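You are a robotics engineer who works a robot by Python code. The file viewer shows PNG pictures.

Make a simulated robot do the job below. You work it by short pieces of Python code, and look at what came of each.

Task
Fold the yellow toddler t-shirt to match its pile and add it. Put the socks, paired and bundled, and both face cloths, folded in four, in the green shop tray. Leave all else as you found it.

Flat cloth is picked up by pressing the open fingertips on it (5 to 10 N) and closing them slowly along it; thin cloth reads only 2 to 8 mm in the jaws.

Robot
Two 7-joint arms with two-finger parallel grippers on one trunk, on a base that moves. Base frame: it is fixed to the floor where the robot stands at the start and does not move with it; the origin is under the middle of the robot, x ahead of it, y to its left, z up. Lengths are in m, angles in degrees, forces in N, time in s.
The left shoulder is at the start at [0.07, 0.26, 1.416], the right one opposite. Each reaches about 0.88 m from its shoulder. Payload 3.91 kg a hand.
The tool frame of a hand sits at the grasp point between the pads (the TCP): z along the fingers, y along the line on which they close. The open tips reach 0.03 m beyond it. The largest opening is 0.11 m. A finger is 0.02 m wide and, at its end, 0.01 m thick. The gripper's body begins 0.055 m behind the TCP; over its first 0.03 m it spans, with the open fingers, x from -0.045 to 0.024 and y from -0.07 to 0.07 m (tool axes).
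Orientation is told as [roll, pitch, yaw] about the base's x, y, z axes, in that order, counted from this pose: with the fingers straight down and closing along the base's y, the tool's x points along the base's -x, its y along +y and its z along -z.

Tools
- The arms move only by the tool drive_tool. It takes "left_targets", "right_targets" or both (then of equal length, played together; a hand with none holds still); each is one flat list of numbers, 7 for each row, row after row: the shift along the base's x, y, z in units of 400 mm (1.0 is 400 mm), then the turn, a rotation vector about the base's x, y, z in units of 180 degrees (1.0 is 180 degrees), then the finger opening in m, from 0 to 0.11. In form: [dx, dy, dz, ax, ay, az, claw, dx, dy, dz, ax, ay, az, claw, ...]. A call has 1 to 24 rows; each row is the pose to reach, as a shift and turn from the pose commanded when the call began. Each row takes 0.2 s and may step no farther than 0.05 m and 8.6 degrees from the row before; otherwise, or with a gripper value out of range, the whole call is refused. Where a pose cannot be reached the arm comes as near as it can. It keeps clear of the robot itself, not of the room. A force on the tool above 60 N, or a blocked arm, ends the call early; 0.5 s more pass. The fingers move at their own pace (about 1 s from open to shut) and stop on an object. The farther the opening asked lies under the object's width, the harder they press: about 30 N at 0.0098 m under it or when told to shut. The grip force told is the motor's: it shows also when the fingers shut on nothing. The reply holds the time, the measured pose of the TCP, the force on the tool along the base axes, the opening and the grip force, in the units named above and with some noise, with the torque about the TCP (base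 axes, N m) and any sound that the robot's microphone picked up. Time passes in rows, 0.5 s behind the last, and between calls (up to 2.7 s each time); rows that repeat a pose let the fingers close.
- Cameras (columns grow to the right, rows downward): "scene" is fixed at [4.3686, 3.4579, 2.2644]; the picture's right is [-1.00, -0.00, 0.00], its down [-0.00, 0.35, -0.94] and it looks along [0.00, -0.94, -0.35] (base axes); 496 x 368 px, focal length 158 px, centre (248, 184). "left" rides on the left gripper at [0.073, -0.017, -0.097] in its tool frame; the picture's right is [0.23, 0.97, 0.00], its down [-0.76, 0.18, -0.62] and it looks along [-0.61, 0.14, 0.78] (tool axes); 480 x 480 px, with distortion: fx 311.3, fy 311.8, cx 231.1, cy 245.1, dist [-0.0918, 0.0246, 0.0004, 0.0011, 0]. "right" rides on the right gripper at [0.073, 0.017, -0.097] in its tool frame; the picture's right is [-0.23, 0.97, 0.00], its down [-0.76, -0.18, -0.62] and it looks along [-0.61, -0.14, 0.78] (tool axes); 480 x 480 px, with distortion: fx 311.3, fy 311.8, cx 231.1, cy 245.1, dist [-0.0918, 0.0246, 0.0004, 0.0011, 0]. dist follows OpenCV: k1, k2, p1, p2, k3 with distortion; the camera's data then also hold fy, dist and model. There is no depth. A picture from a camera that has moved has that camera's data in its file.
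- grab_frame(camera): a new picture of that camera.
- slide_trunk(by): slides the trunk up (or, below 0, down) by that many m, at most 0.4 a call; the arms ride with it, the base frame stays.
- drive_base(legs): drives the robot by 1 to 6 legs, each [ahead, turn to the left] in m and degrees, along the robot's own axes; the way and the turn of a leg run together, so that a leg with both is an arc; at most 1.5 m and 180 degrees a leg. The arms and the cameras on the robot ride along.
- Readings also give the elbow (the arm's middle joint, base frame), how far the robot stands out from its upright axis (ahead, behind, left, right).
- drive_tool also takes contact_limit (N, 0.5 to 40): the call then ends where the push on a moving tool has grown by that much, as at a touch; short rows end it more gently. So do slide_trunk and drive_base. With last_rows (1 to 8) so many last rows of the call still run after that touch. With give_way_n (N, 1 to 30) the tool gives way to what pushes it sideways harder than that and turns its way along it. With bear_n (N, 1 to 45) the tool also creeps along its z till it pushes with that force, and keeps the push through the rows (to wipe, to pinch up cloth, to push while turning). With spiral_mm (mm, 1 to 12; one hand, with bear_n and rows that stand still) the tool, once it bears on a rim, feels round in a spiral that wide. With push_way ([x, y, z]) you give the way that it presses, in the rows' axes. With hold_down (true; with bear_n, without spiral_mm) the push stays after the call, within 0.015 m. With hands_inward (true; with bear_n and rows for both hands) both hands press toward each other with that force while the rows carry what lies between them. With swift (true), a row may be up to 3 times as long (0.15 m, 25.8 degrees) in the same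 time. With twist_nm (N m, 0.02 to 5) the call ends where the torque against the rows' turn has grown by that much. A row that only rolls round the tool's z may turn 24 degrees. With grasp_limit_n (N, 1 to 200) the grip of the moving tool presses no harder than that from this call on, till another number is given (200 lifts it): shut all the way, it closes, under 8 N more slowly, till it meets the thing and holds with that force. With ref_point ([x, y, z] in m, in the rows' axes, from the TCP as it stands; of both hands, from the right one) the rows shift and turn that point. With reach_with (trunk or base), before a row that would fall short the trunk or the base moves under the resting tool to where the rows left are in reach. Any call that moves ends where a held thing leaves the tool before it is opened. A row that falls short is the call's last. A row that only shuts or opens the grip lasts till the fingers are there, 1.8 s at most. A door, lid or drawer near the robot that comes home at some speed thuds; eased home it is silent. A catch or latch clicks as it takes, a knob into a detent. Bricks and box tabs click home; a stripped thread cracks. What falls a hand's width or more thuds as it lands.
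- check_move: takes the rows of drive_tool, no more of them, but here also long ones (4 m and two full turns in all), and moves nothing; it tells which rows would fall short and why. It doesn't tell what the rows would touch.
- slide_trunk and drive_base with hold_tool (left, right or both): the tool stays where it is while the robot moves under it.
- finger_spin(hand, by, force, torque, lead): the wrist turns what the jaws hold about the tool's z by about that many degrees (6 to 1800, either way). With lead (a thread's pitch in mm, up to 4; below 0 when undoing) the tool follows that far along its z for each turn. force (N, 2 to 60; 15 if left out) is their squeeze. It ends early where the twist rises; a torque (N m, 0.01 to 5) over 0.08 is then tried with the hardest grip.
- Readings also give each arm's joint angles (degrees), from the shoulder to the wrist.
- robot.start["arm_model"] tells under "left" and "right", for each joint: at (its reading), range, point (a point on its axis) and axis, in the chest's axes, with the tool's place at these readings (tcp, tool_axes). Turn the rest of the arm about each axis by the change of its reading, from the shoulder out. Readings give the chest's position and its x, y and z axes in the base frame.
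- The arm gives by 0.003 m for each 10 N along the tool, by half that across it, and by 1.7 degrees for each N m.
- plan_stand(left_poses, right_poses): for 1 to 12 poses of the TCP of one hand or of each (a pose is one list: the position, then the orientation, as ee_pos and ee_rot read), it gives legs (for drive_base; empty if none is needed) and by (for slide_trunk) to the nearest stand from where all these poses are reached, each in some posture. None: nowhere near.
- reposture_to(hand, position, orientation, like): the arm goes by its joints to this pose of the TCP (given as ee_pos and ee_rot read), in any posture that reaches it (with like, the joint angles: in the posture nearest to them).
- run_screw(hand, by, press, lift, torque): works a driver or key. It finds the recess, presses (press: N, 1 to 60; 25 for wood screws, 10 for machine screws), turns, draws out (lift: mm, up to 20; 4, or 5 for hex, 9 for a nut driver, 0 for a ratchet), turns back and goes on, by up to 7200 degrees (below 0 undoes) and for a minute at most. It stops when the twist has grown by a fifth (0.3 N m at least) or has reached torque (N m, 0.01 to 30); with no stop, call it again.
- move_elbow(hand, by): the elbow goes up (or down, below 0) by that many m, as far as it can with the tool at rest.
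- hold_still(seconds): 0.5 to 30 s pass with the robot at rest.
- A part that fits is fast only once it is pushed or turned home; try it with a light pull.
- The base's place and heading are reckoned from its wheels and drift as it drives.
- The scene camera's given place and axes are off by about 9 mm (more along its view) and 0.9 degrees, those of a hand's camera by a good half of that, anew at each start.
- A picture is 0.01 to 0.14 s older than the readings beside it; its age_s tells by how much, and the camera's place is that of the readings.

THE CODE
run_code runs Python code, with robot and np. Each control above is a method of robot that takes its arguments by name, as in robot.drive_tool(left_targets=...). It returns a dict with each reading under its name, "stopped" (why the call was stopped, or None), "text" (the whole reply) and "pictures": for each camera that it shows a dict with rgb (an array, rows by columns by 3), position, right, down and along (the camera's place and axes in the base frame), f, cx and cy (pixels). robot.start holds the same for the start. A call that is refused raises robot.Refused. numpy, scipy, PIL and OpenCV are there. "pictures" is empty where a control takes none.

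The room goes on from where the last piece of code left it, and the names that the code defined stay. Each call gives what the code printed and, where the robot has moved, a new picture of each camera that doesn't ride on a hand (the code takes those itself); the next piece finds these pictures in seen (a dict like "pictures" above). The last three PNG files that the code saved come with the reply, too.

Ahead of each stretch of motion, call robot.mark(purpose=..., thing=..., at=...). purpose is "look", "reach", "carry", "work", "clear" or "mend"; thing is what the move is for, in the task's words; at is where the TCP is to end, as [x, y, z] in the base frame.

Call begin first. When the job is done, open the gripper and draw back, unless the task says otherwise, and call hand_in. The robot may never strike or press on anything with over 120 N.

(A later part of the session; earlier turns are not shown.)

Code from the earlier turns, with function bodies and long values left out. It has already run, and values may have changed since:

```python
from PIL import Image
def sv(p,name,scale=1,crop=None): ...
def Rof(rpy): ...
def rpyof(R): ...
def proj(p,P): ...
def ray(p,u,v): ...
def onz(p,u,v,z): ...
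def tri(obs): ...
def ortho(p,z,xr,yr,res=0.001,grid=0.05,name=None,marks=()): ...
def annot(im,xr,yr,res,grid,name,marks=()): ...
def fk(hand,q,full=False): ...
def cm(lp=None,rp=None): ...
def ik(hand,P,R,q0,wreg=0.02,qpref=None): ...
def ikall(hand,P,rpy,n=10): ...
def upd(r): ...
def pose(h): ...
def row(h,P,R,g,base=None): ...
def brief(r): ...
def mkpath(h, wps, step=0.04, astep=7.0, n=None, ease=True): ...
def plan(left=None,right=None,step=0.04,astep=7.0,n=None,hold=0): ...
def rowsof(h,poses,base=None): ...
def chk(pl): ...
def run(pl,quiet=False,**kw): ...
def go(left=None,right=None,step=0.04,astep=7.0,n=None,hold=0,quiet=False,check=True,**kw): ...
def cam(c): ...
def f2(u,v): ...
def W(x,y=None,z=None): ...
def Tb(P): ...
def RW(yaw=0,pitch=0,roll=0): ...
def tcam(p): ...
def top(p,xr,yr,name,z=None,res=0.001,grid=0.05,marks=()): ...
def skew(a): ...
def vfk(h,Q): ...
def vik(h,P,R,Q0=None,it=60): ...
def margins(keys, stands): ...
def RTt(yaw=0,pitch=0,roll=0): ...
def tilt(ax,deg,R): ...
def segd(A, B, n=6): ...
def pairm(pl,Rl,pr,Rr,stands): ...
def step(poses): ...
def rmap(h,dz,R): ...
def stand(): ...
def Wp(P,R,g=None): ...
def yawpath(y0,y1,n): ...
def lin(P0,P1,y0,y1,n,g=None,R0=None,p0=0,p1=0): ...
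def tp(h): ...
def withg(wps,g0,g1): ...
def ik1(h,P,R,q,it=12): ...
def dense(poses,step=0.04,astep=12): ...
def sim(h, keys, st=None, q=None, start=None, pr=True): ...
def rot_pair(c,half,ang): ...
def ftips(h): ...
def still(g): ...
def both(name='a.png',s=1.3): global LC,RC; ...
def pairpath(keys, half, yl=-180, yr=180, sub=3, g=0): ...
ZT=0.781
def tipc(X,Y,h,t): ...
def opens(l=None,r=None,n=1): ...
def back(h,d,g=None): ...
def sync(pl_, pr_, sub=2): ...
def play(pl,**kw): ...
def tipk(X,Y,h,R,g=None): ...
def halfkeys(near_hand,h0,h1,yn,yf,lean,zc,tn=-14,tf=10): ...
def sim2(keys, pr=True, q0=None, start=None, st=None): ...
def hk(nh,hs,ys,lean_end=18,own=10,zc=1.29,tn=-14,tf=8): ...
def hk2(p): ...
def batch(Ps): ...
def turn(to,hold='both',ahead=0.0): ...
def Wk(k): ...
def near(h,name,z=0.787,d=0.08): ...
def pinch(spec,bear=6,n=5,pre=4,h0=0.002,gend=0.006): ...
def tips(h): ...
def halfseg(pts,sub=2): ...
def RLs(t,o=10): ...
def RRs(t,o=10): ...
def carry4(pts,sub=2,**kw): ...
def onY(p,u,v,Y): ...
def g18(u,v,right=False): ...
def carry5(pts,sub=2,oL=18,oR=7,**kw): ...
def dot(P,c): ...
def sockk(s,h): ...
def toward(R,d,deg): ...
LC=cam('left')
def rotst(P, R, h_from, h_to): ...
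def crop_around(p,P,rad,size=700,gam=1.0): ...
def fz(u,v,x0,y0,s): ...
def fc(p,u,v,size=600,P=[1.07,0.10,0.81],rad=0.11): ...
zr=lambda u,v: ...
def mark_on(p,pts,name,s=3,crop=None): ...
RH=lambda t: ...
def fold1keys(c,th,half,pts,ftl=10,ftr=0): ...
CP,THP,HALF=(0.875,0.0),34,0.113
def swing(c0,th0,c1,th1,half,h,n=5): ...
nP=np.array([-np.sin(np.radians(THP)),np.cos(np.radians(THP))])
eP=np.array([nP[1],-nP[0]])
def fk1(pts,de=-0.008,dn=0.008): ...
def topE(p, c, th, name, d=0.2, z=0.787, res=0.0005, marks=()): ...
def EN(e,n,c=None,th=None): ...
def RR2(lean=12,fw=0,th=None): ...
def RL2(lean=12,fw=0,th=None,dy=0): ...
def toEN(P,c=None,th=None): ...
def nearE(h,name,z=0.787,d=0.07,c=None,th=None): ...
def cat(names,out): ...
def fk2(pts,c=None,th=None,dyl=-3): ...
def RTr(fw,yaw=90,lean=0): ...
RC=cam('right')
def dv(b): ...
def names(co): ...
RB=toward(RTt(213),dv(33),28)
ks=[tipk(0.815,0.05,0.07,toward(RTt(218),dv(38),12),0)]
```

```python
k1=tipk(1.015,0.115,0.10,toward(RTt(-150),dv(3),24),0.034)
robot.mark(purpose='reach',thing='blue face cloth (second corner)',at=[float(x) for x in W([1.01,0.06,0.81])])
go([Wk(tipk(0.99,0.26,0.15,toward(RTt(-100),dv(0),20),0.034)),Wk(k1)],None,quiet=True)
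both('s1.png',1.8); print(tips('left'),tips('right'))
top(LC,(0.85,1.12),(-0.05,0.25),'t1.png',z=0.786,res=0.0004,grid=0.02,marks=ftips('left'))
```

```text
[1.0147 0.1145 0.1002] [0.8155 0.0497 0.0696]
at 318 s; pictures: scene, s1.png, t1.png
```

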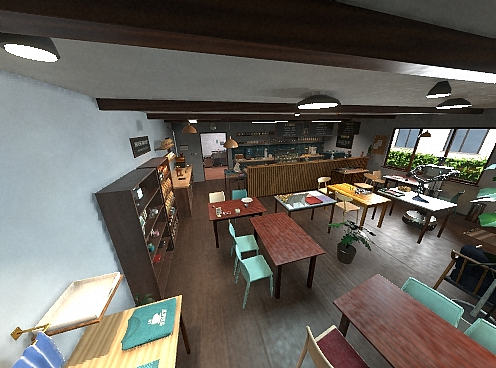

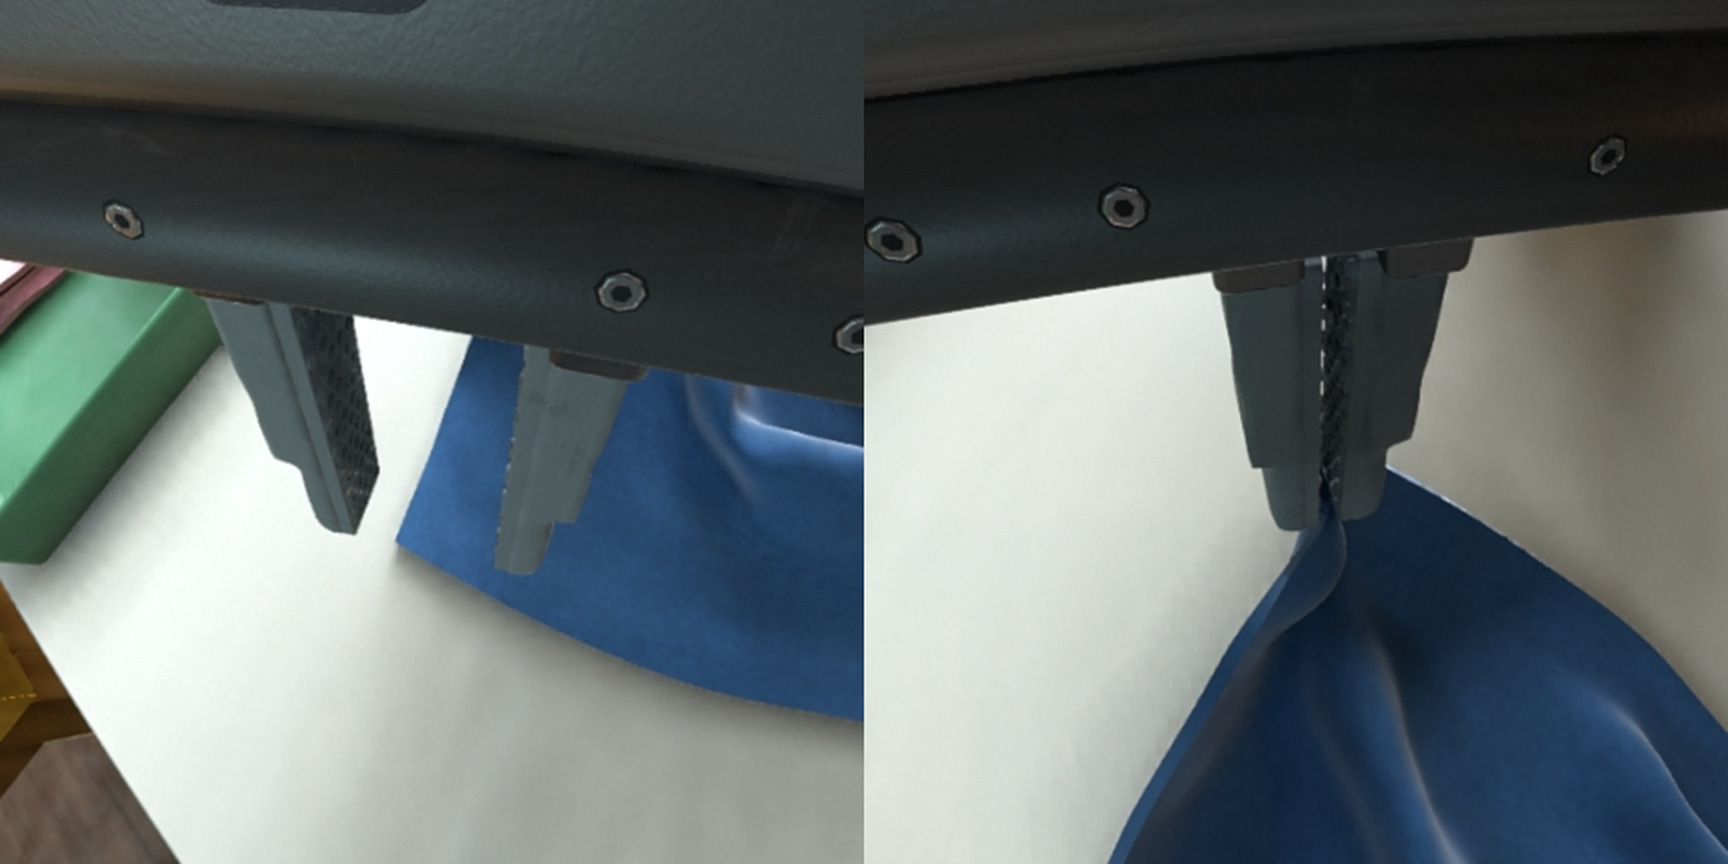

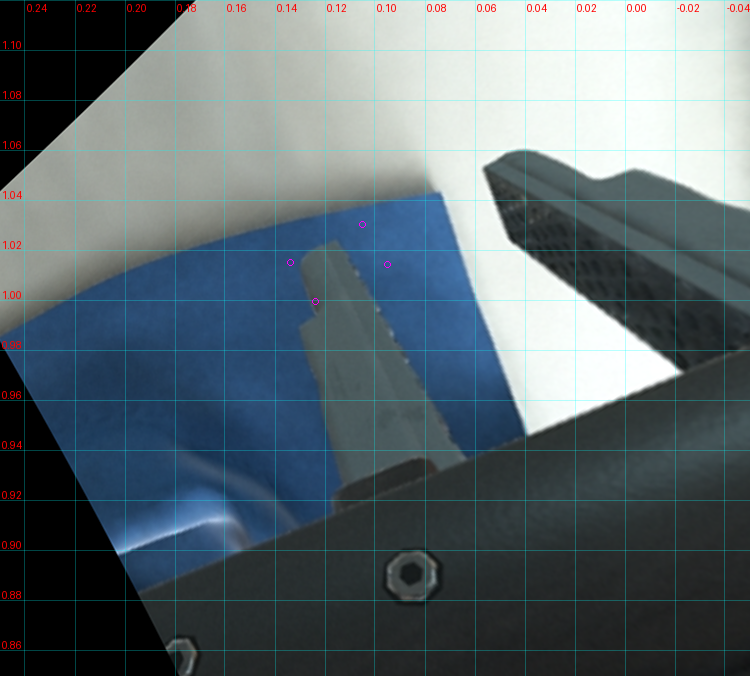

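```python
RA=toward(RTt(-160),dv(20),24)
Ap=np.array([1.043,0.074])+0.010*dv(200)+0.0085*dv(110)
sim('left',[tipk(*Ap,0.03,RA)[:2],tipk(*Ap,0.005,RA)[:2]])
robot.mark(purpose='reach',thing='blue face cloth (second corner)',at=[float(x) for x in W(tipk(*Ap,0.005,RA)[0])])
go([Wk(tipk(*Ap,0.04,RA,0.034))],None,quiet=True)
r=pinch({'left':(Ap,RA,dv(110))},bear=6,n=5,pre=3,h0=0.002,gend=0.006)
both('s1.png',1.8); print(tips('left'),tips('right'))
```

```text
left [(6, 2), (3, 2)] [  61.  -20. -113.   20.  -48.  -19.  -31.]
t=323.1 stop=None
 left p=[0.9522, 0.3633, 0.814] r=[0.1, 24.7, -144.3] F=[1.6, -2.4, 6.0] gap=0.0039 gf=28.0 q=[64, -14, -118, 35, -49, -21, -21]
 right p=[0.766, 0.2674, 0.88] r=[0.2, 12.1, -125.9] F=[0.0, 0.2, 0.3] gap=0.0039 gf=25.1 q=[74, 2, -117, 101, -60, -31, -28] 
 left joints allow a turn about the tool's z of: [40.0, -180.0]
[1.0273 0.0909 0.0057] [0.815  0.0497 0.0697]
at 323 s; pictures: scene, s1.png
```

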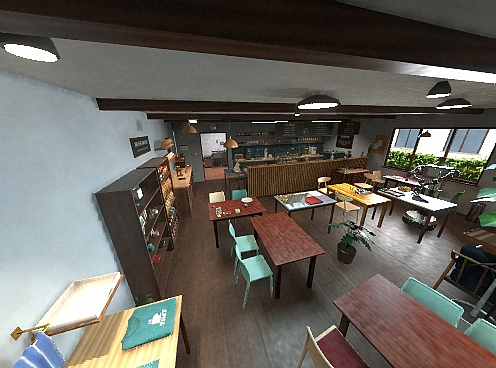

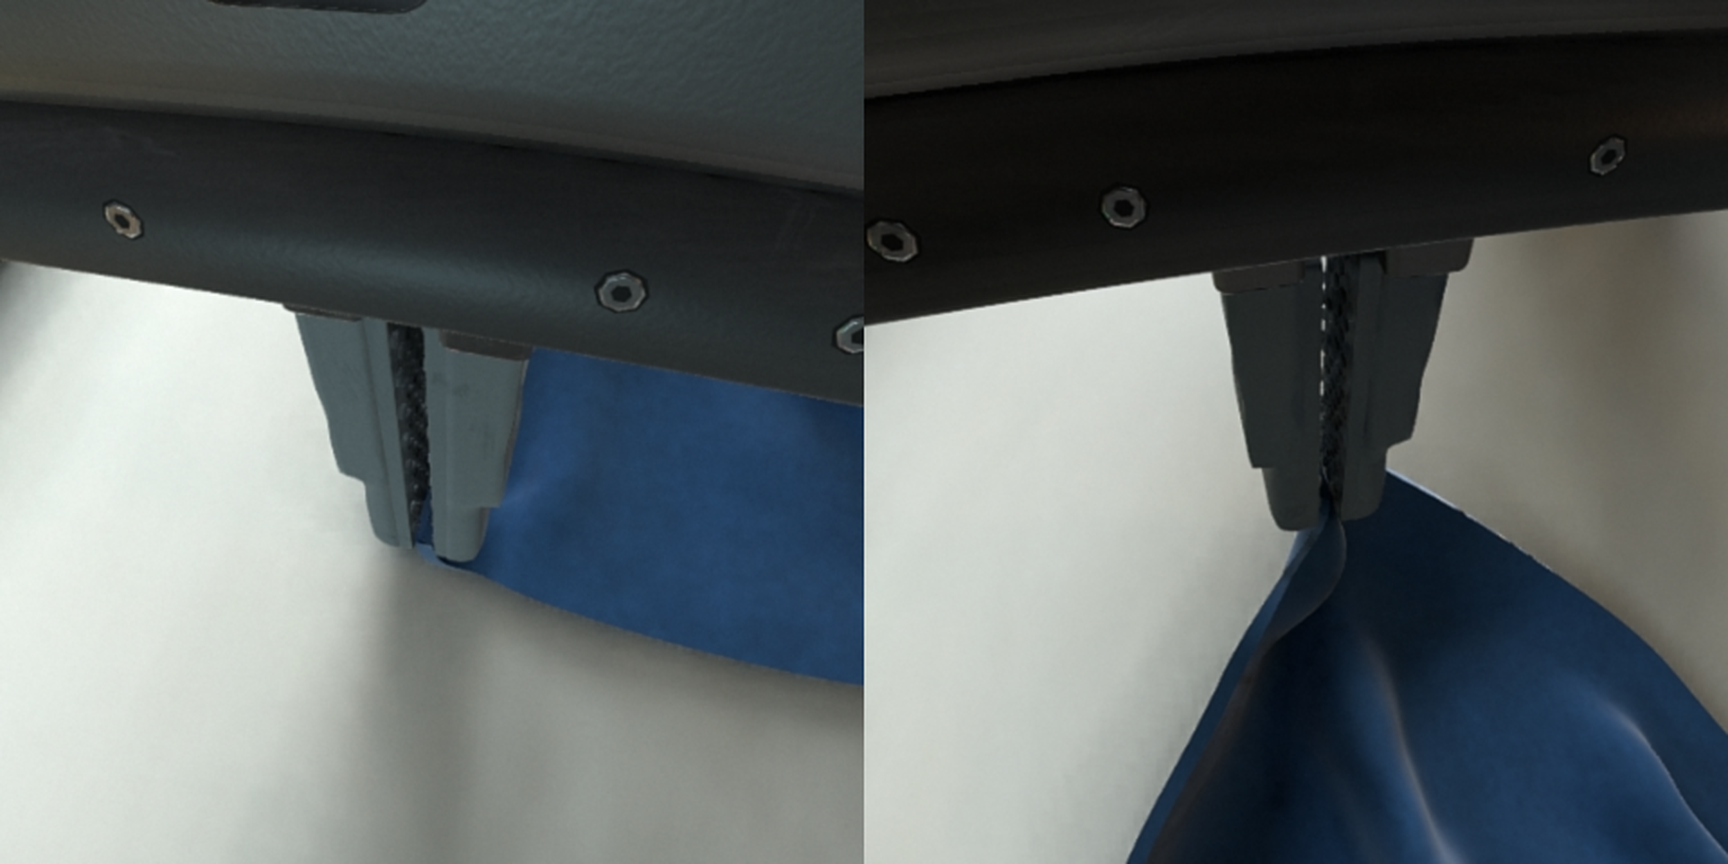

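```python
EL,ER=0.096,-0.141
def bk(sL,sR,h,lL=0,lR=0,fL=10,fR=5,eL=EL,eR=ER):
    return tipk(*EN(eL,sL),h,toward(toward(RTt(THP-180),eP,fL),-nP,lL),0), tipk(*EN(eR,sR),h,toward(toward(RTt(THP+180),eP,fR),-nP,lR),0)
up=[(tipk(1.018,0.095,0.06,toward(RTt(-158),dv(22),23),0),tipk(0.80,0.03,0.09,toward(RTt(216),dv(36),11),0)),
    (tipk(0.985,0.11,0.15,toward(RTt(-154),dv(26),20),0),tipk(0.768,0.018,0.16,toward(RTt(215),dv(35),9),0)),
    (tipk(0.935,0.13,0.235,toward(RTt(-150),dv(30),15),0),tipk(0.728,0.018,0.238,toward(RTt(214),dv(34),7),0)),
    bk(0.115,0.115,0.29,0,0,10,3)]
lay=[bk(0.11,0.11,0.255,0,0,10,3),bk(0.07,0.07,0.215,0,0,10,3),bk(0.01,0.01,0.17,5,5,10,3),bk(-0.055,-0.055,0.115,10,10,9,3),bk(-0.015,-0.015,0.10,16,14,7,2),bk(0.04,0.04,0.068,22,16,4,0),bk(0.085,0.085,0.02,26,18,0,0)]
sim2([(a[0],a[1],b[0],b[1],None) for a,b in up+lay])
print([round(float(np.linalg.norm((a[0]+0.03*a[1][:,2])-(b[0]+0.03*b[1][:,2]))),3) for a,b in up+lay])
print(chk(sync([a for a,b in up+lay],[b for a,b in up+lay],2)))
```

```text
11/2 21/5 0.15 | 10/5 19/5 0.18 | 11/5 10/4 0.19 | 17/5 5/4 0.20 | 21/5 6/4 0.21 | 19/2 7/4 0.21 | 15/2 9/4 0.21 | 9/2 14/4 0.21 | 16/2 13/5 0.22 | 28/2 10/5 0.22 | 36/3 6/2 0.23
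[0.229, 0.236, 0.235, 0.237, 0.237, 0.237, 0.237, 0.237, 0.237, 0.237, 0.237]
every row is in reach
at 323 s; pictures: scene
```

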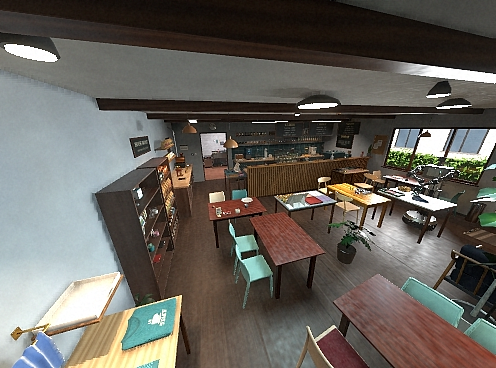

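```python
robot.mark(purpose='work',thing='blue face cloth (lift and spread)',at=[float(x) for x in W(up[-1][0][0])])
play(sync([a for a,b in up],[b for a,b in up],3))
both('s1.png',1.8)
sv(cam('scene'),'z1.png',8,crop=(380,150,480,230))
```

```text
t=326.2 stop=None
 left p=[0.8113, 0.3863, 1.0978] r=[-0.3, 9.7, -129.9] F=[-0.1, -1.3, -0.2] gap=0.0039 gf=27.7 q=[108, 6, -114, 108, -70, 3, 39]
 right p=[0.6627, 0.2066, 1.1008] r=[0.1, 2.8, -129.8] F=[0.0, 1.1, -0.2] gap=0.0039 gf=25.2 q=[107, -6, -103, 140, -69, -2, 24] 
 left joints allow a turn about the tool's z of: [220.0, -130.0] | right joints allow a turn about the tool's z of: [150.0, -190.0]
at 328 s; pictures: scene, s1.png, z1.png
```

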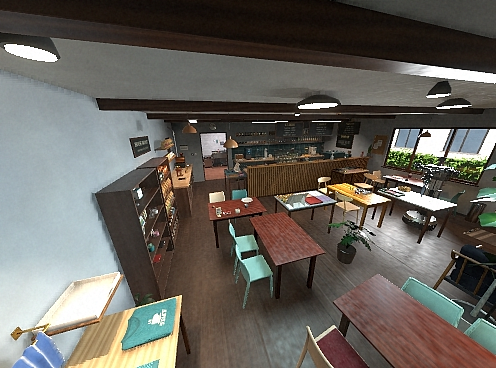

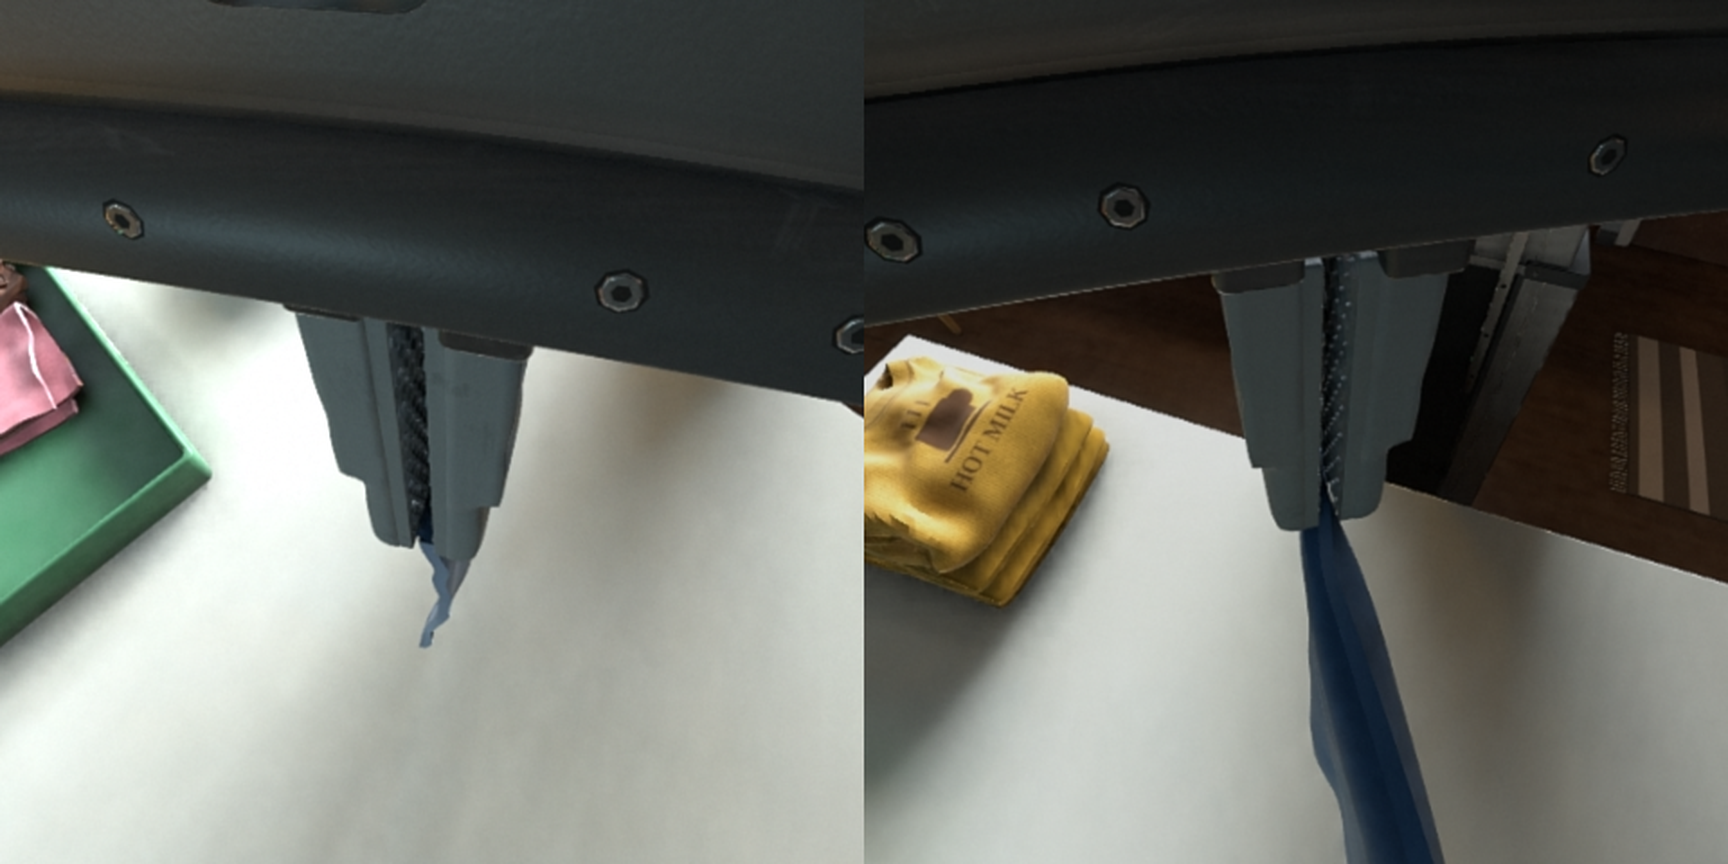

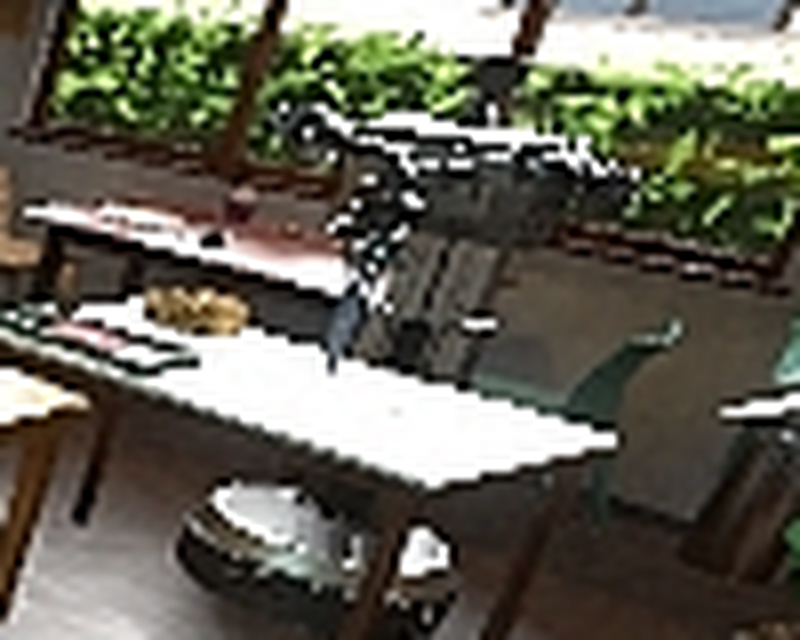

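```python
lay=[bk(0.102,0.102,0.25,0,0,10,3),bk(0.06,0.06,0.215,0,0,10,3),bk(0.0,0.0,0.17,4,4,10,3),bk(-0.058,-0.058,0.115,10,10,9,3),bk(-0.02,-0.02,0.098,16,14,7,2),bk(0.03,0.03,0.07,22,16,4,0)]
robot.mark(purpose='work',thing='blue face cloth (first fold)',at=[float(x) for x in W(bk(0.085,0.085,0.02,26,18,0,0)[0][0])])
play(sync([a for a,b in lay],[b for a,b in lay],3))
both('s1.png',1.8)
topE(LC,EN(0.06,0.05),THP,'l1.png',d=0.12,z=0.785,res=0.0004); topE(RC,EN(-0.1,0.05),THP,'r1.png',d=0.12,z=0.785,res=0.0004); cat(['l1.png','r1.png'],'a1.png'); both('s1.png',1.8)
```

```text
t=332.9 stop=None
 left p=[0.8689, 0.3388, 0.8785] r=[22.0, 3.9, -128.2] F=[0.4, -0.9, -0.3] gap=0.0037 gf=27.8 q=[76, 9, -119, 86, -37, -20, 11]
 right p=[0.7205, 0.157, 0.8802] r=[15.7, 0.2, -130.0] F=[-0.3, 0.1, 0.2] gap=0.0037 gf=24.3 q=[78, -9, -132, 113, -74, -24, 7] 
 left joints allow a turn about the tool's z of: [200.0, -240.0] | right joints allow a turn about the tool's z of: [160.0, -180.0]
at 333 s; pictures: scene, r1.png, a1.png, s1.png
```

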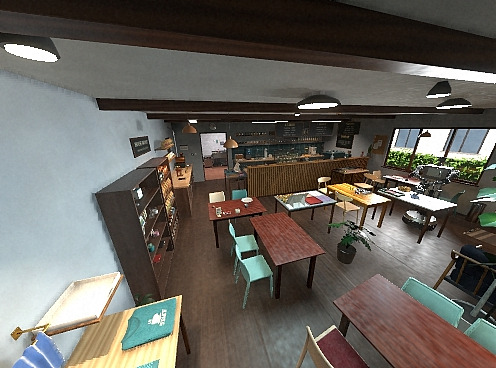

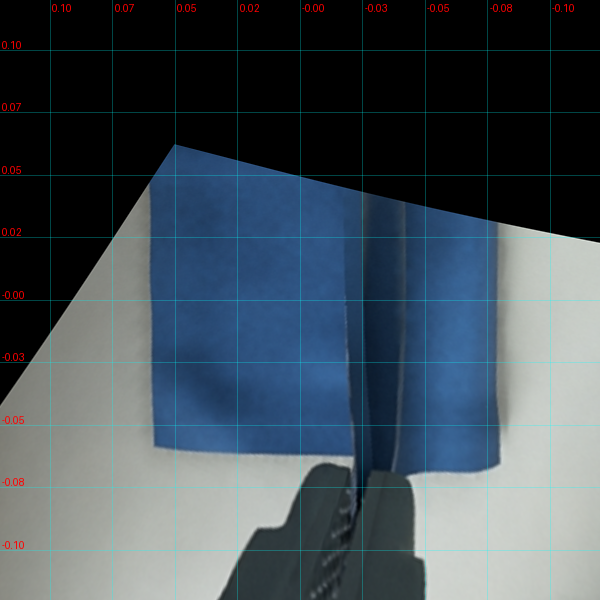

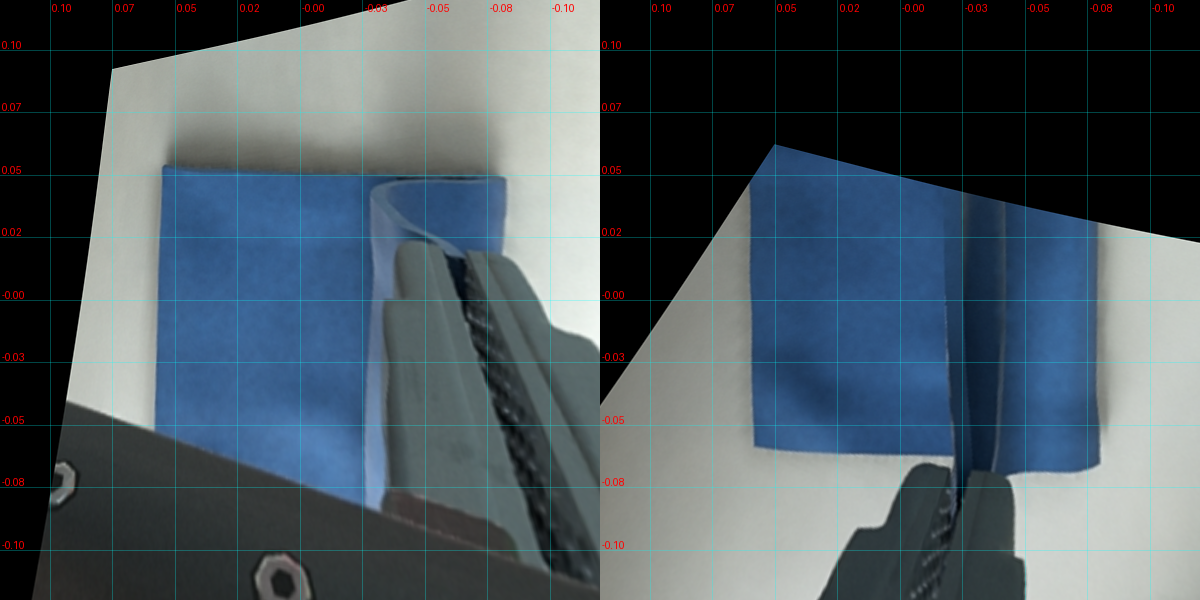

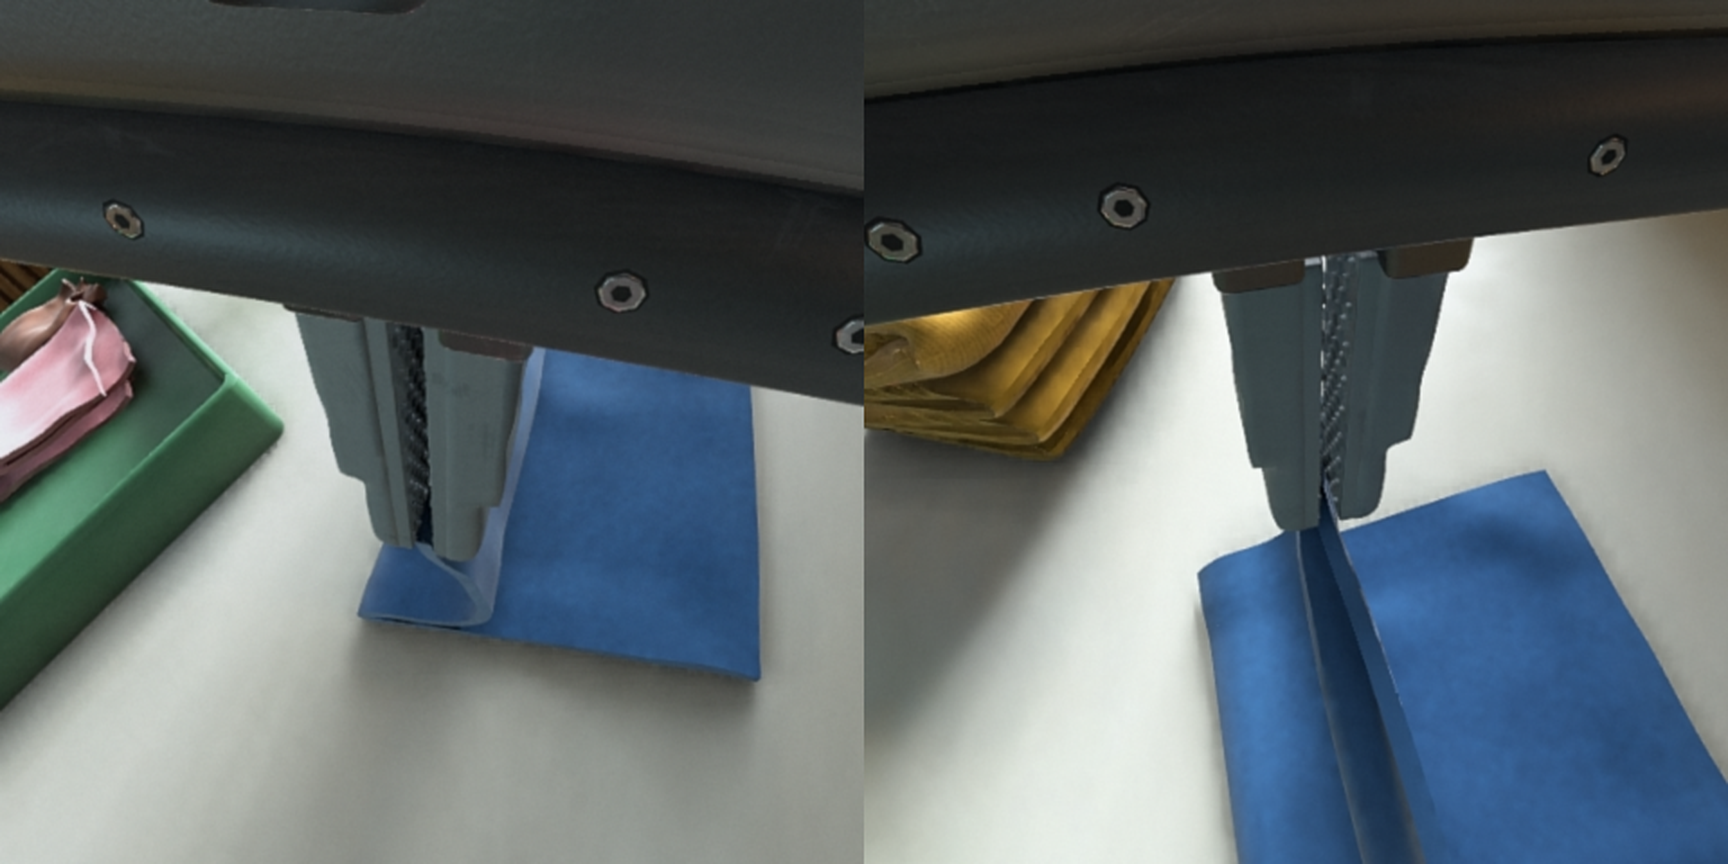

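```python
fin=[bk(0.060,0.062,0.047,25,17,2,0),bk(0.080,0.082,0.016,27,19,0,0,eL=0.098,eR=-0.139)]
play(sync([a for a,b in fin],[b for a,b in fin],3),quiet=True)
both('s0.png',1.8)
a=tipk(*EN(0.099,0.098),0.055,tp('left')[1],0.024); b=tipk(*EN(-0.138,0.094),0.06,toward(RTt(205),-nP,12),0.024)
robot.mark(purpose='clear',thing='blue face cloth',at=[float(x) for x in W(a[0])])
opens(0.02,0.02,1)
go([Wk(a)],[Wk(b)],quiet=True)
both('s1.png',1.8)
topE(LC,EN(0.06,0.05),THP,'l1.png',d=0.12,z=0.789,res=0.0004); topE(RC,EN(-0.1,0.05),THP,'r1.png',d=0.12,z=0.789,res=0.0004); cat(['l1.png','r1.png'],'a1.png')
Image.open('s0.png').save('s0.png'); both('s1.png',1.8)
```

```text
at 337 s; pictures: scene, a1.png, s0.png, s1.png
```

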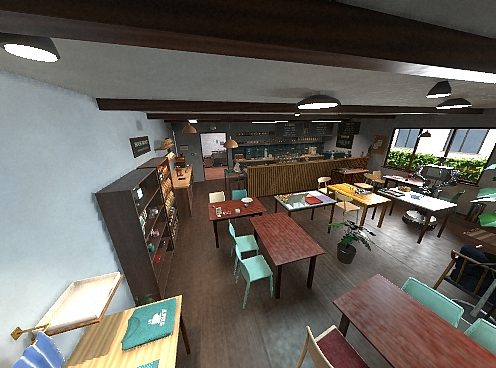

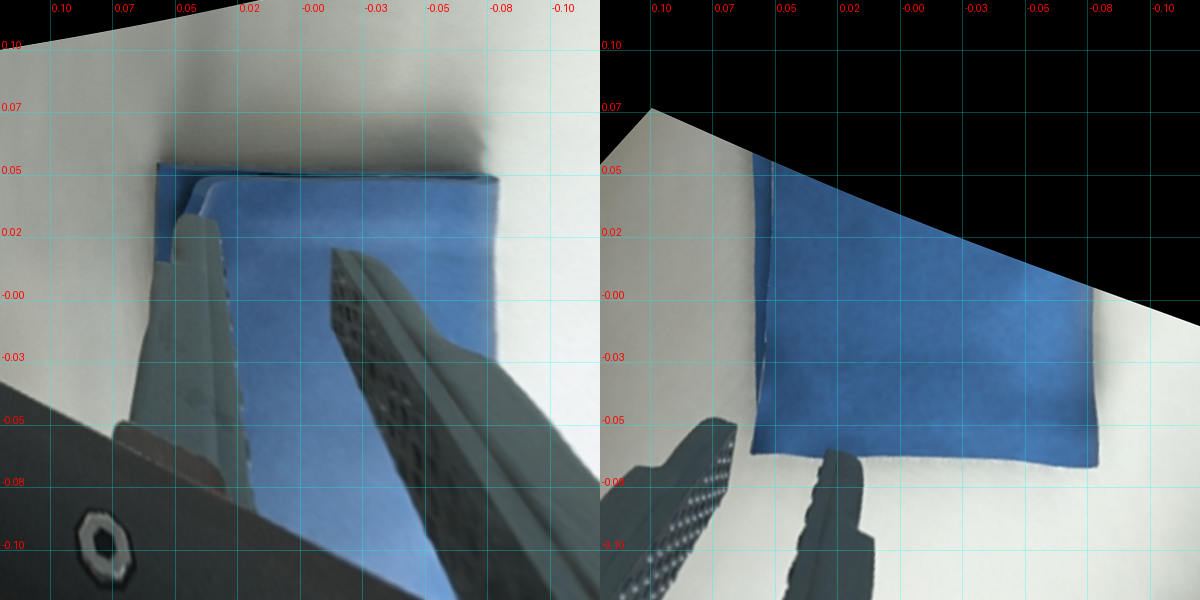

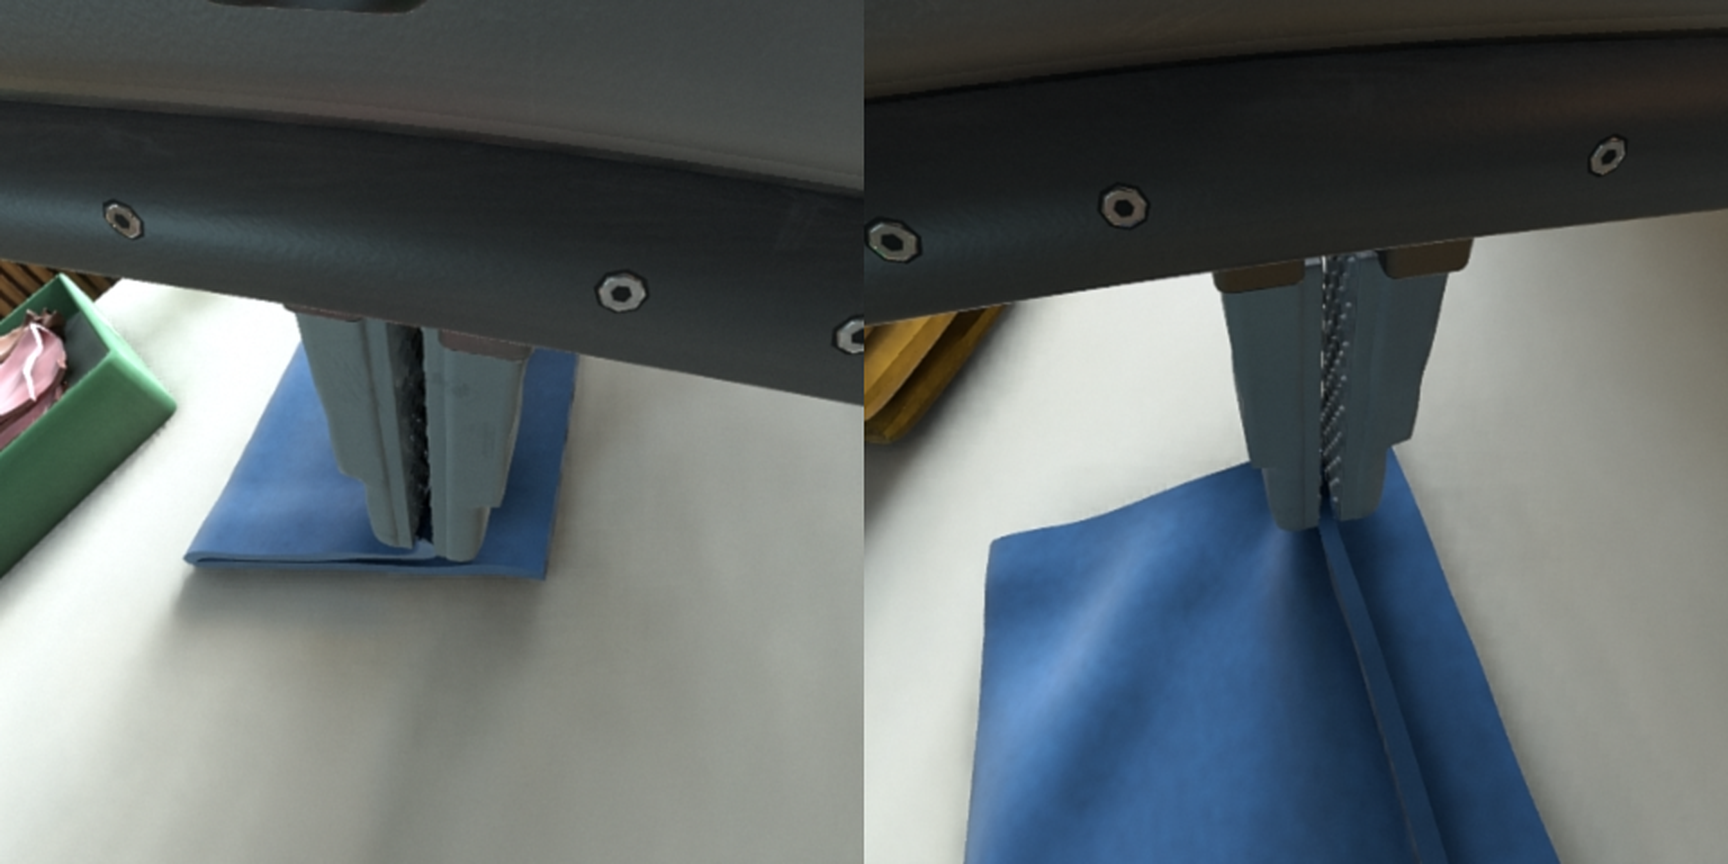

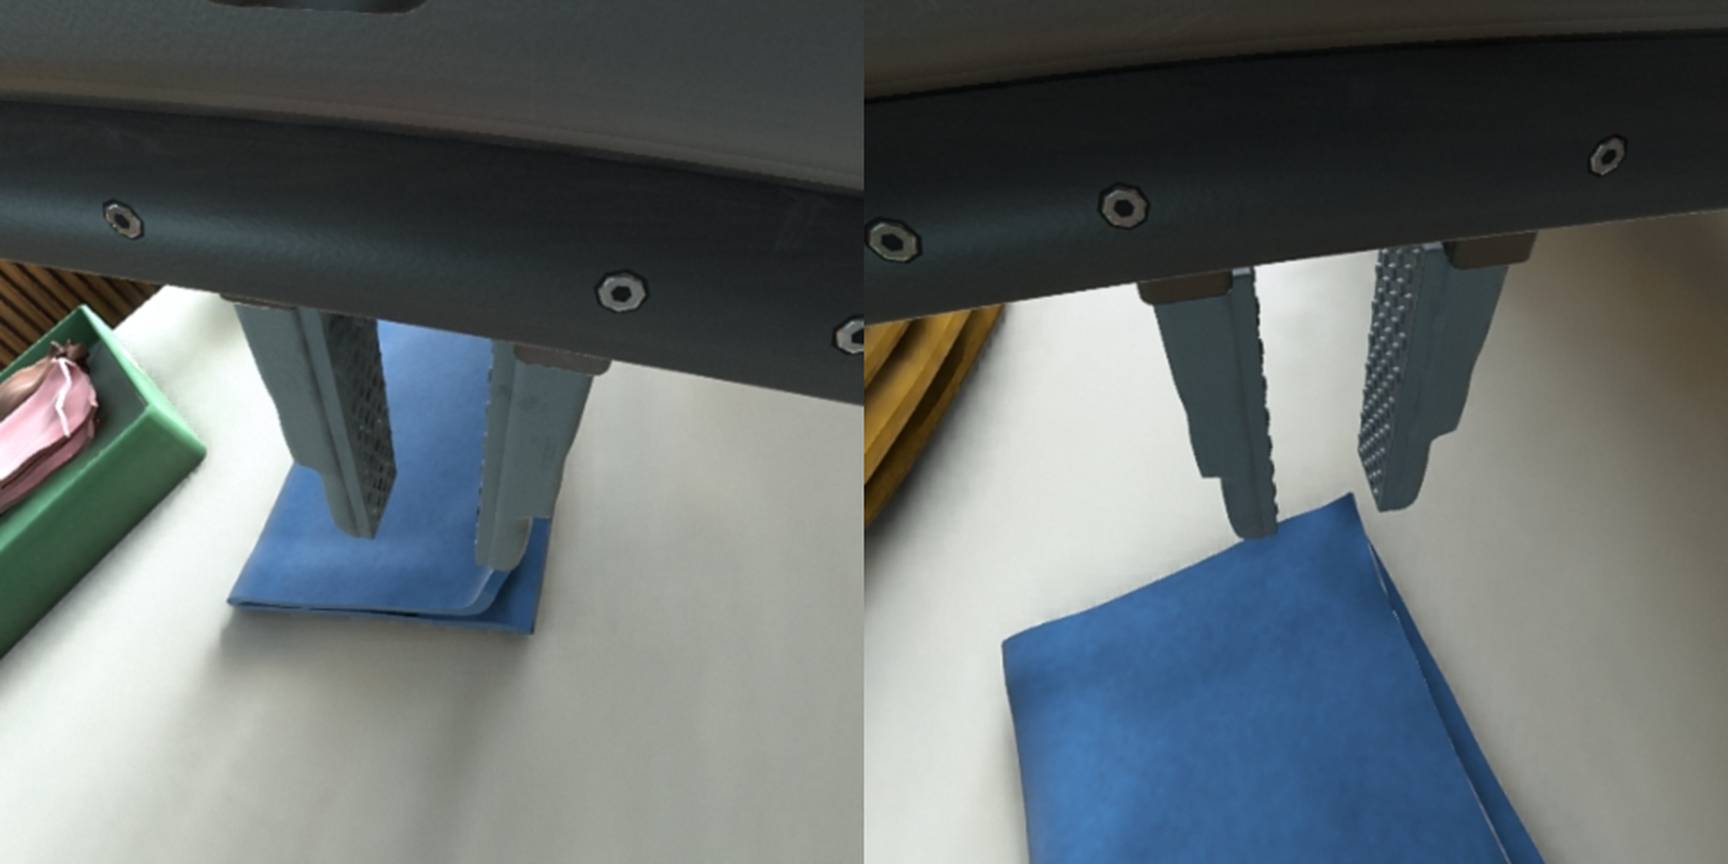

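```python
a1=tipk(*EN(0.105,0.122),0.085,toward(RTt(-105),-nP,18),0.03); b1=tipk(*EN(-0.04,0.01),0.10,RTt(170),0.03)
a2=tipk(*EN(0.10,0.108),0.075,RL2(10,0,dy=-3),0.036); b2=tipk(*EN(0.088,-0.03),0.075,RR2(10,0),0.036)
robot.mark(purpose='reach',thing='blue face cloth (far end, second fold)',at=[float(x) for x in W(a2[0])])
go([Wk(a1),Wk(a2)],[Wk(b1),Wk(b2)],quiet=True)
both('s1.png',1.8)
topE(LC,EN(0.05,0.04),THP,'l1.png',d=0.12,z=0.789,res=0.0004); topE(RC,EN(0.05,0.04),THP,'r1.png',d=0.12,z=0.789,res=0.0004); cat(['l1.png','r1.png'],'a1.png'); both('s1.png',1.8)
```

```text
at 340 s; pictures: scene, r1.png, a1.png, s1.png
```

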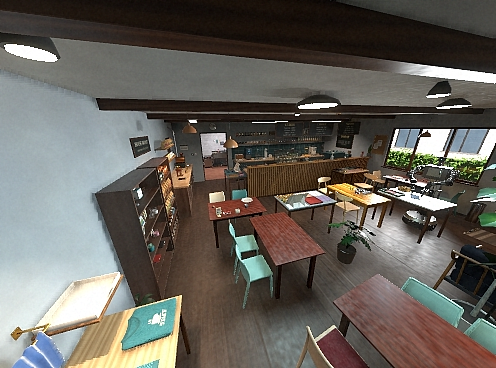

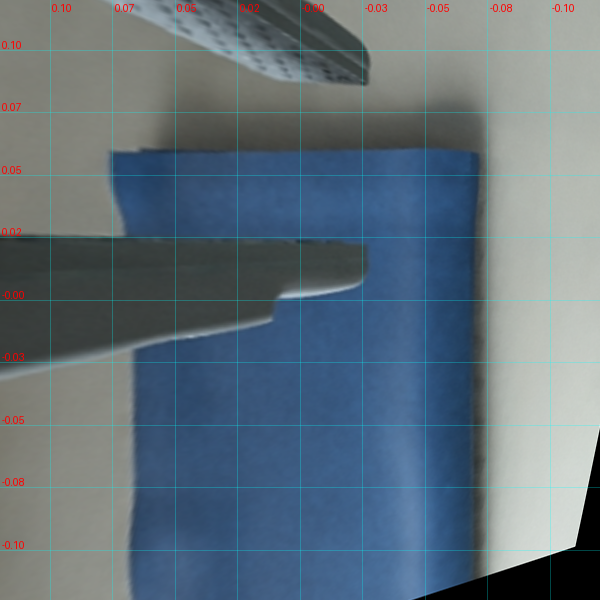

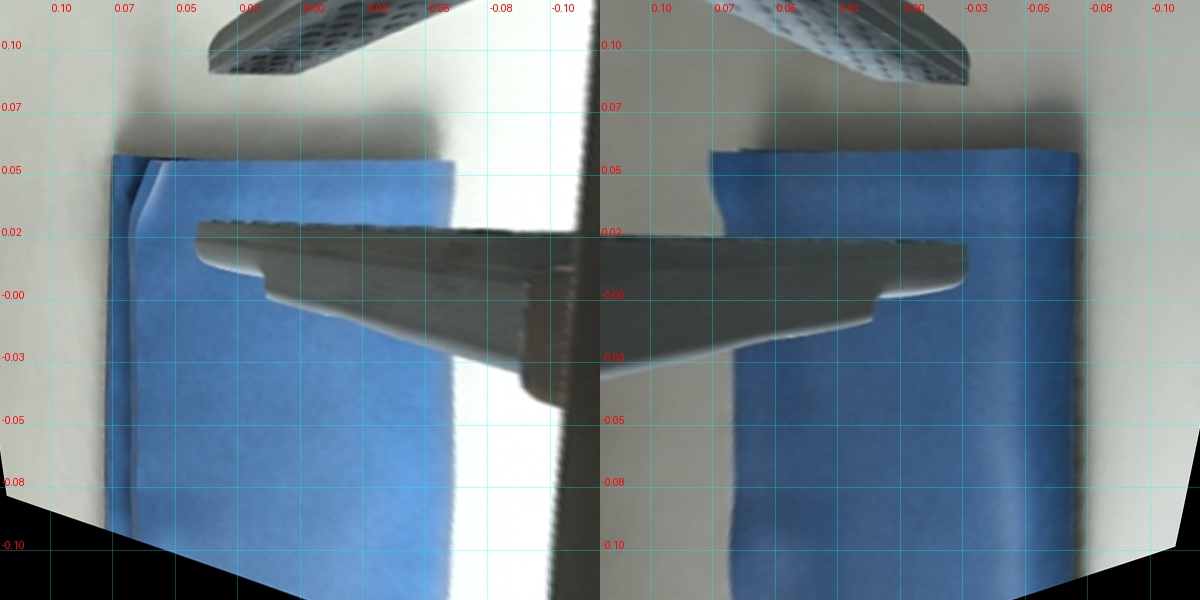

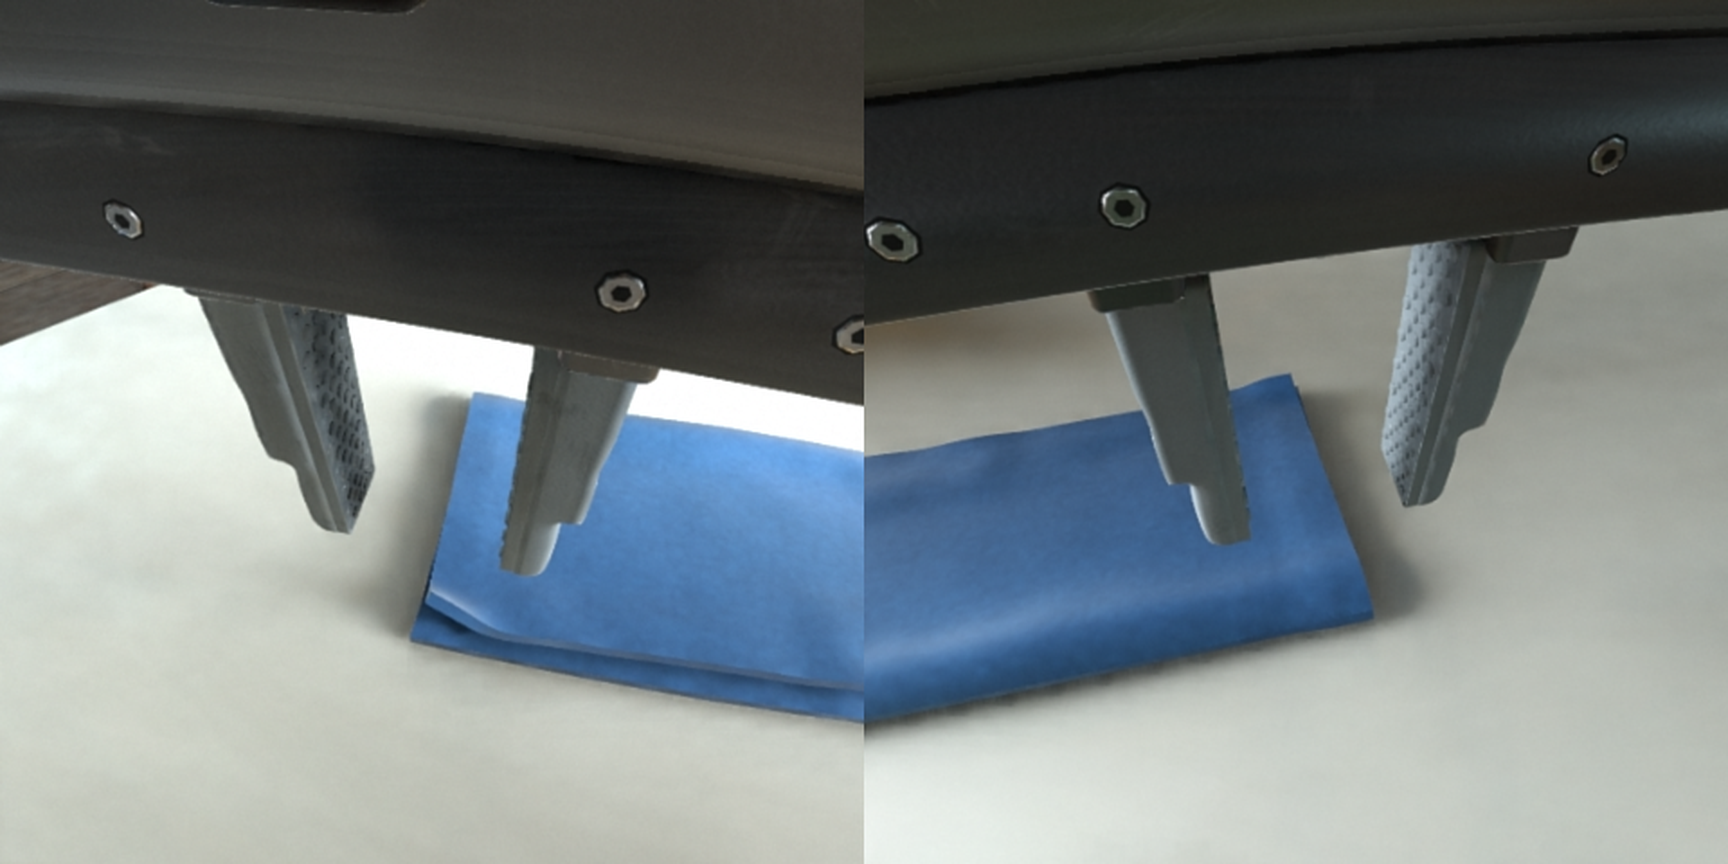

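```python
RLp=RL2(8,-5,dy=-3); RRp=RR2(8,-3)
pL=EN(0.097,0.095); pR=EN(0.100,-0.018)
a=tipk(*pL,0.035,RLp,0.036); b=tipk(*pR,0.035,RRp,0.036)
a3=tipk(*pL,0.004,RLp); b3=tipk(*pR,0.004,RRp)
sim2([(a[0],a[1],b[0],b[1],None),(a3[0],a3[1],b3[0],b3[1],None)])
t=chk(plan([Wk(a),Wk(a3)],[Wk(b),Wk(b3)])); print(t)
if 'every row is in reach' in t:
    robot.mark(purpose='reach',thing='blue face cloth (far end, second fold)',at=[float(x) for x in W(a3[0])])
    r=pinch({'left':(pL,RLp,-eP),'right':(pR,RRp,-eP)},bear=6,n=5,pre=3,h0=0.004,gend=0.009)
    both('s1.png',1.8); print(toEN(tips('left')+[0,0,ZT]),toEN(tips('right')+[0,0,ZT]))
```

```text
25/5 13/2 0.16 | 30/5 9/2 0.16
every row is in reach
t=344.8 stop=None
 left p=[0.8211, 0.3698, 0.8165] r=[-4.4, -8.6, -42.9] F=[2.1, -0.1, 6.2] gap=0.0048 gf=29.4 q=[65, 10, -106, 72, -55, -12, 85]
 right p=[0.9137, 0.2956, 0.8142] r=[3.3, -8.2, 140.1] F=[-0.9, 0.6, 6.7] gap=0.0036 gf=30.0 q=[67, -10, -117, 31, -59, 15, 18] 
 left joints allow a turn about the tool's z of: [280.0, -160.0] | right joints allow a turn about the tool's z of: [190.0, -220.0]
[0.0832 0.0936 0.0059] [ 0.0867 -0.0164  0.0036]
at 345 s; pictures: scene, s1.png
```

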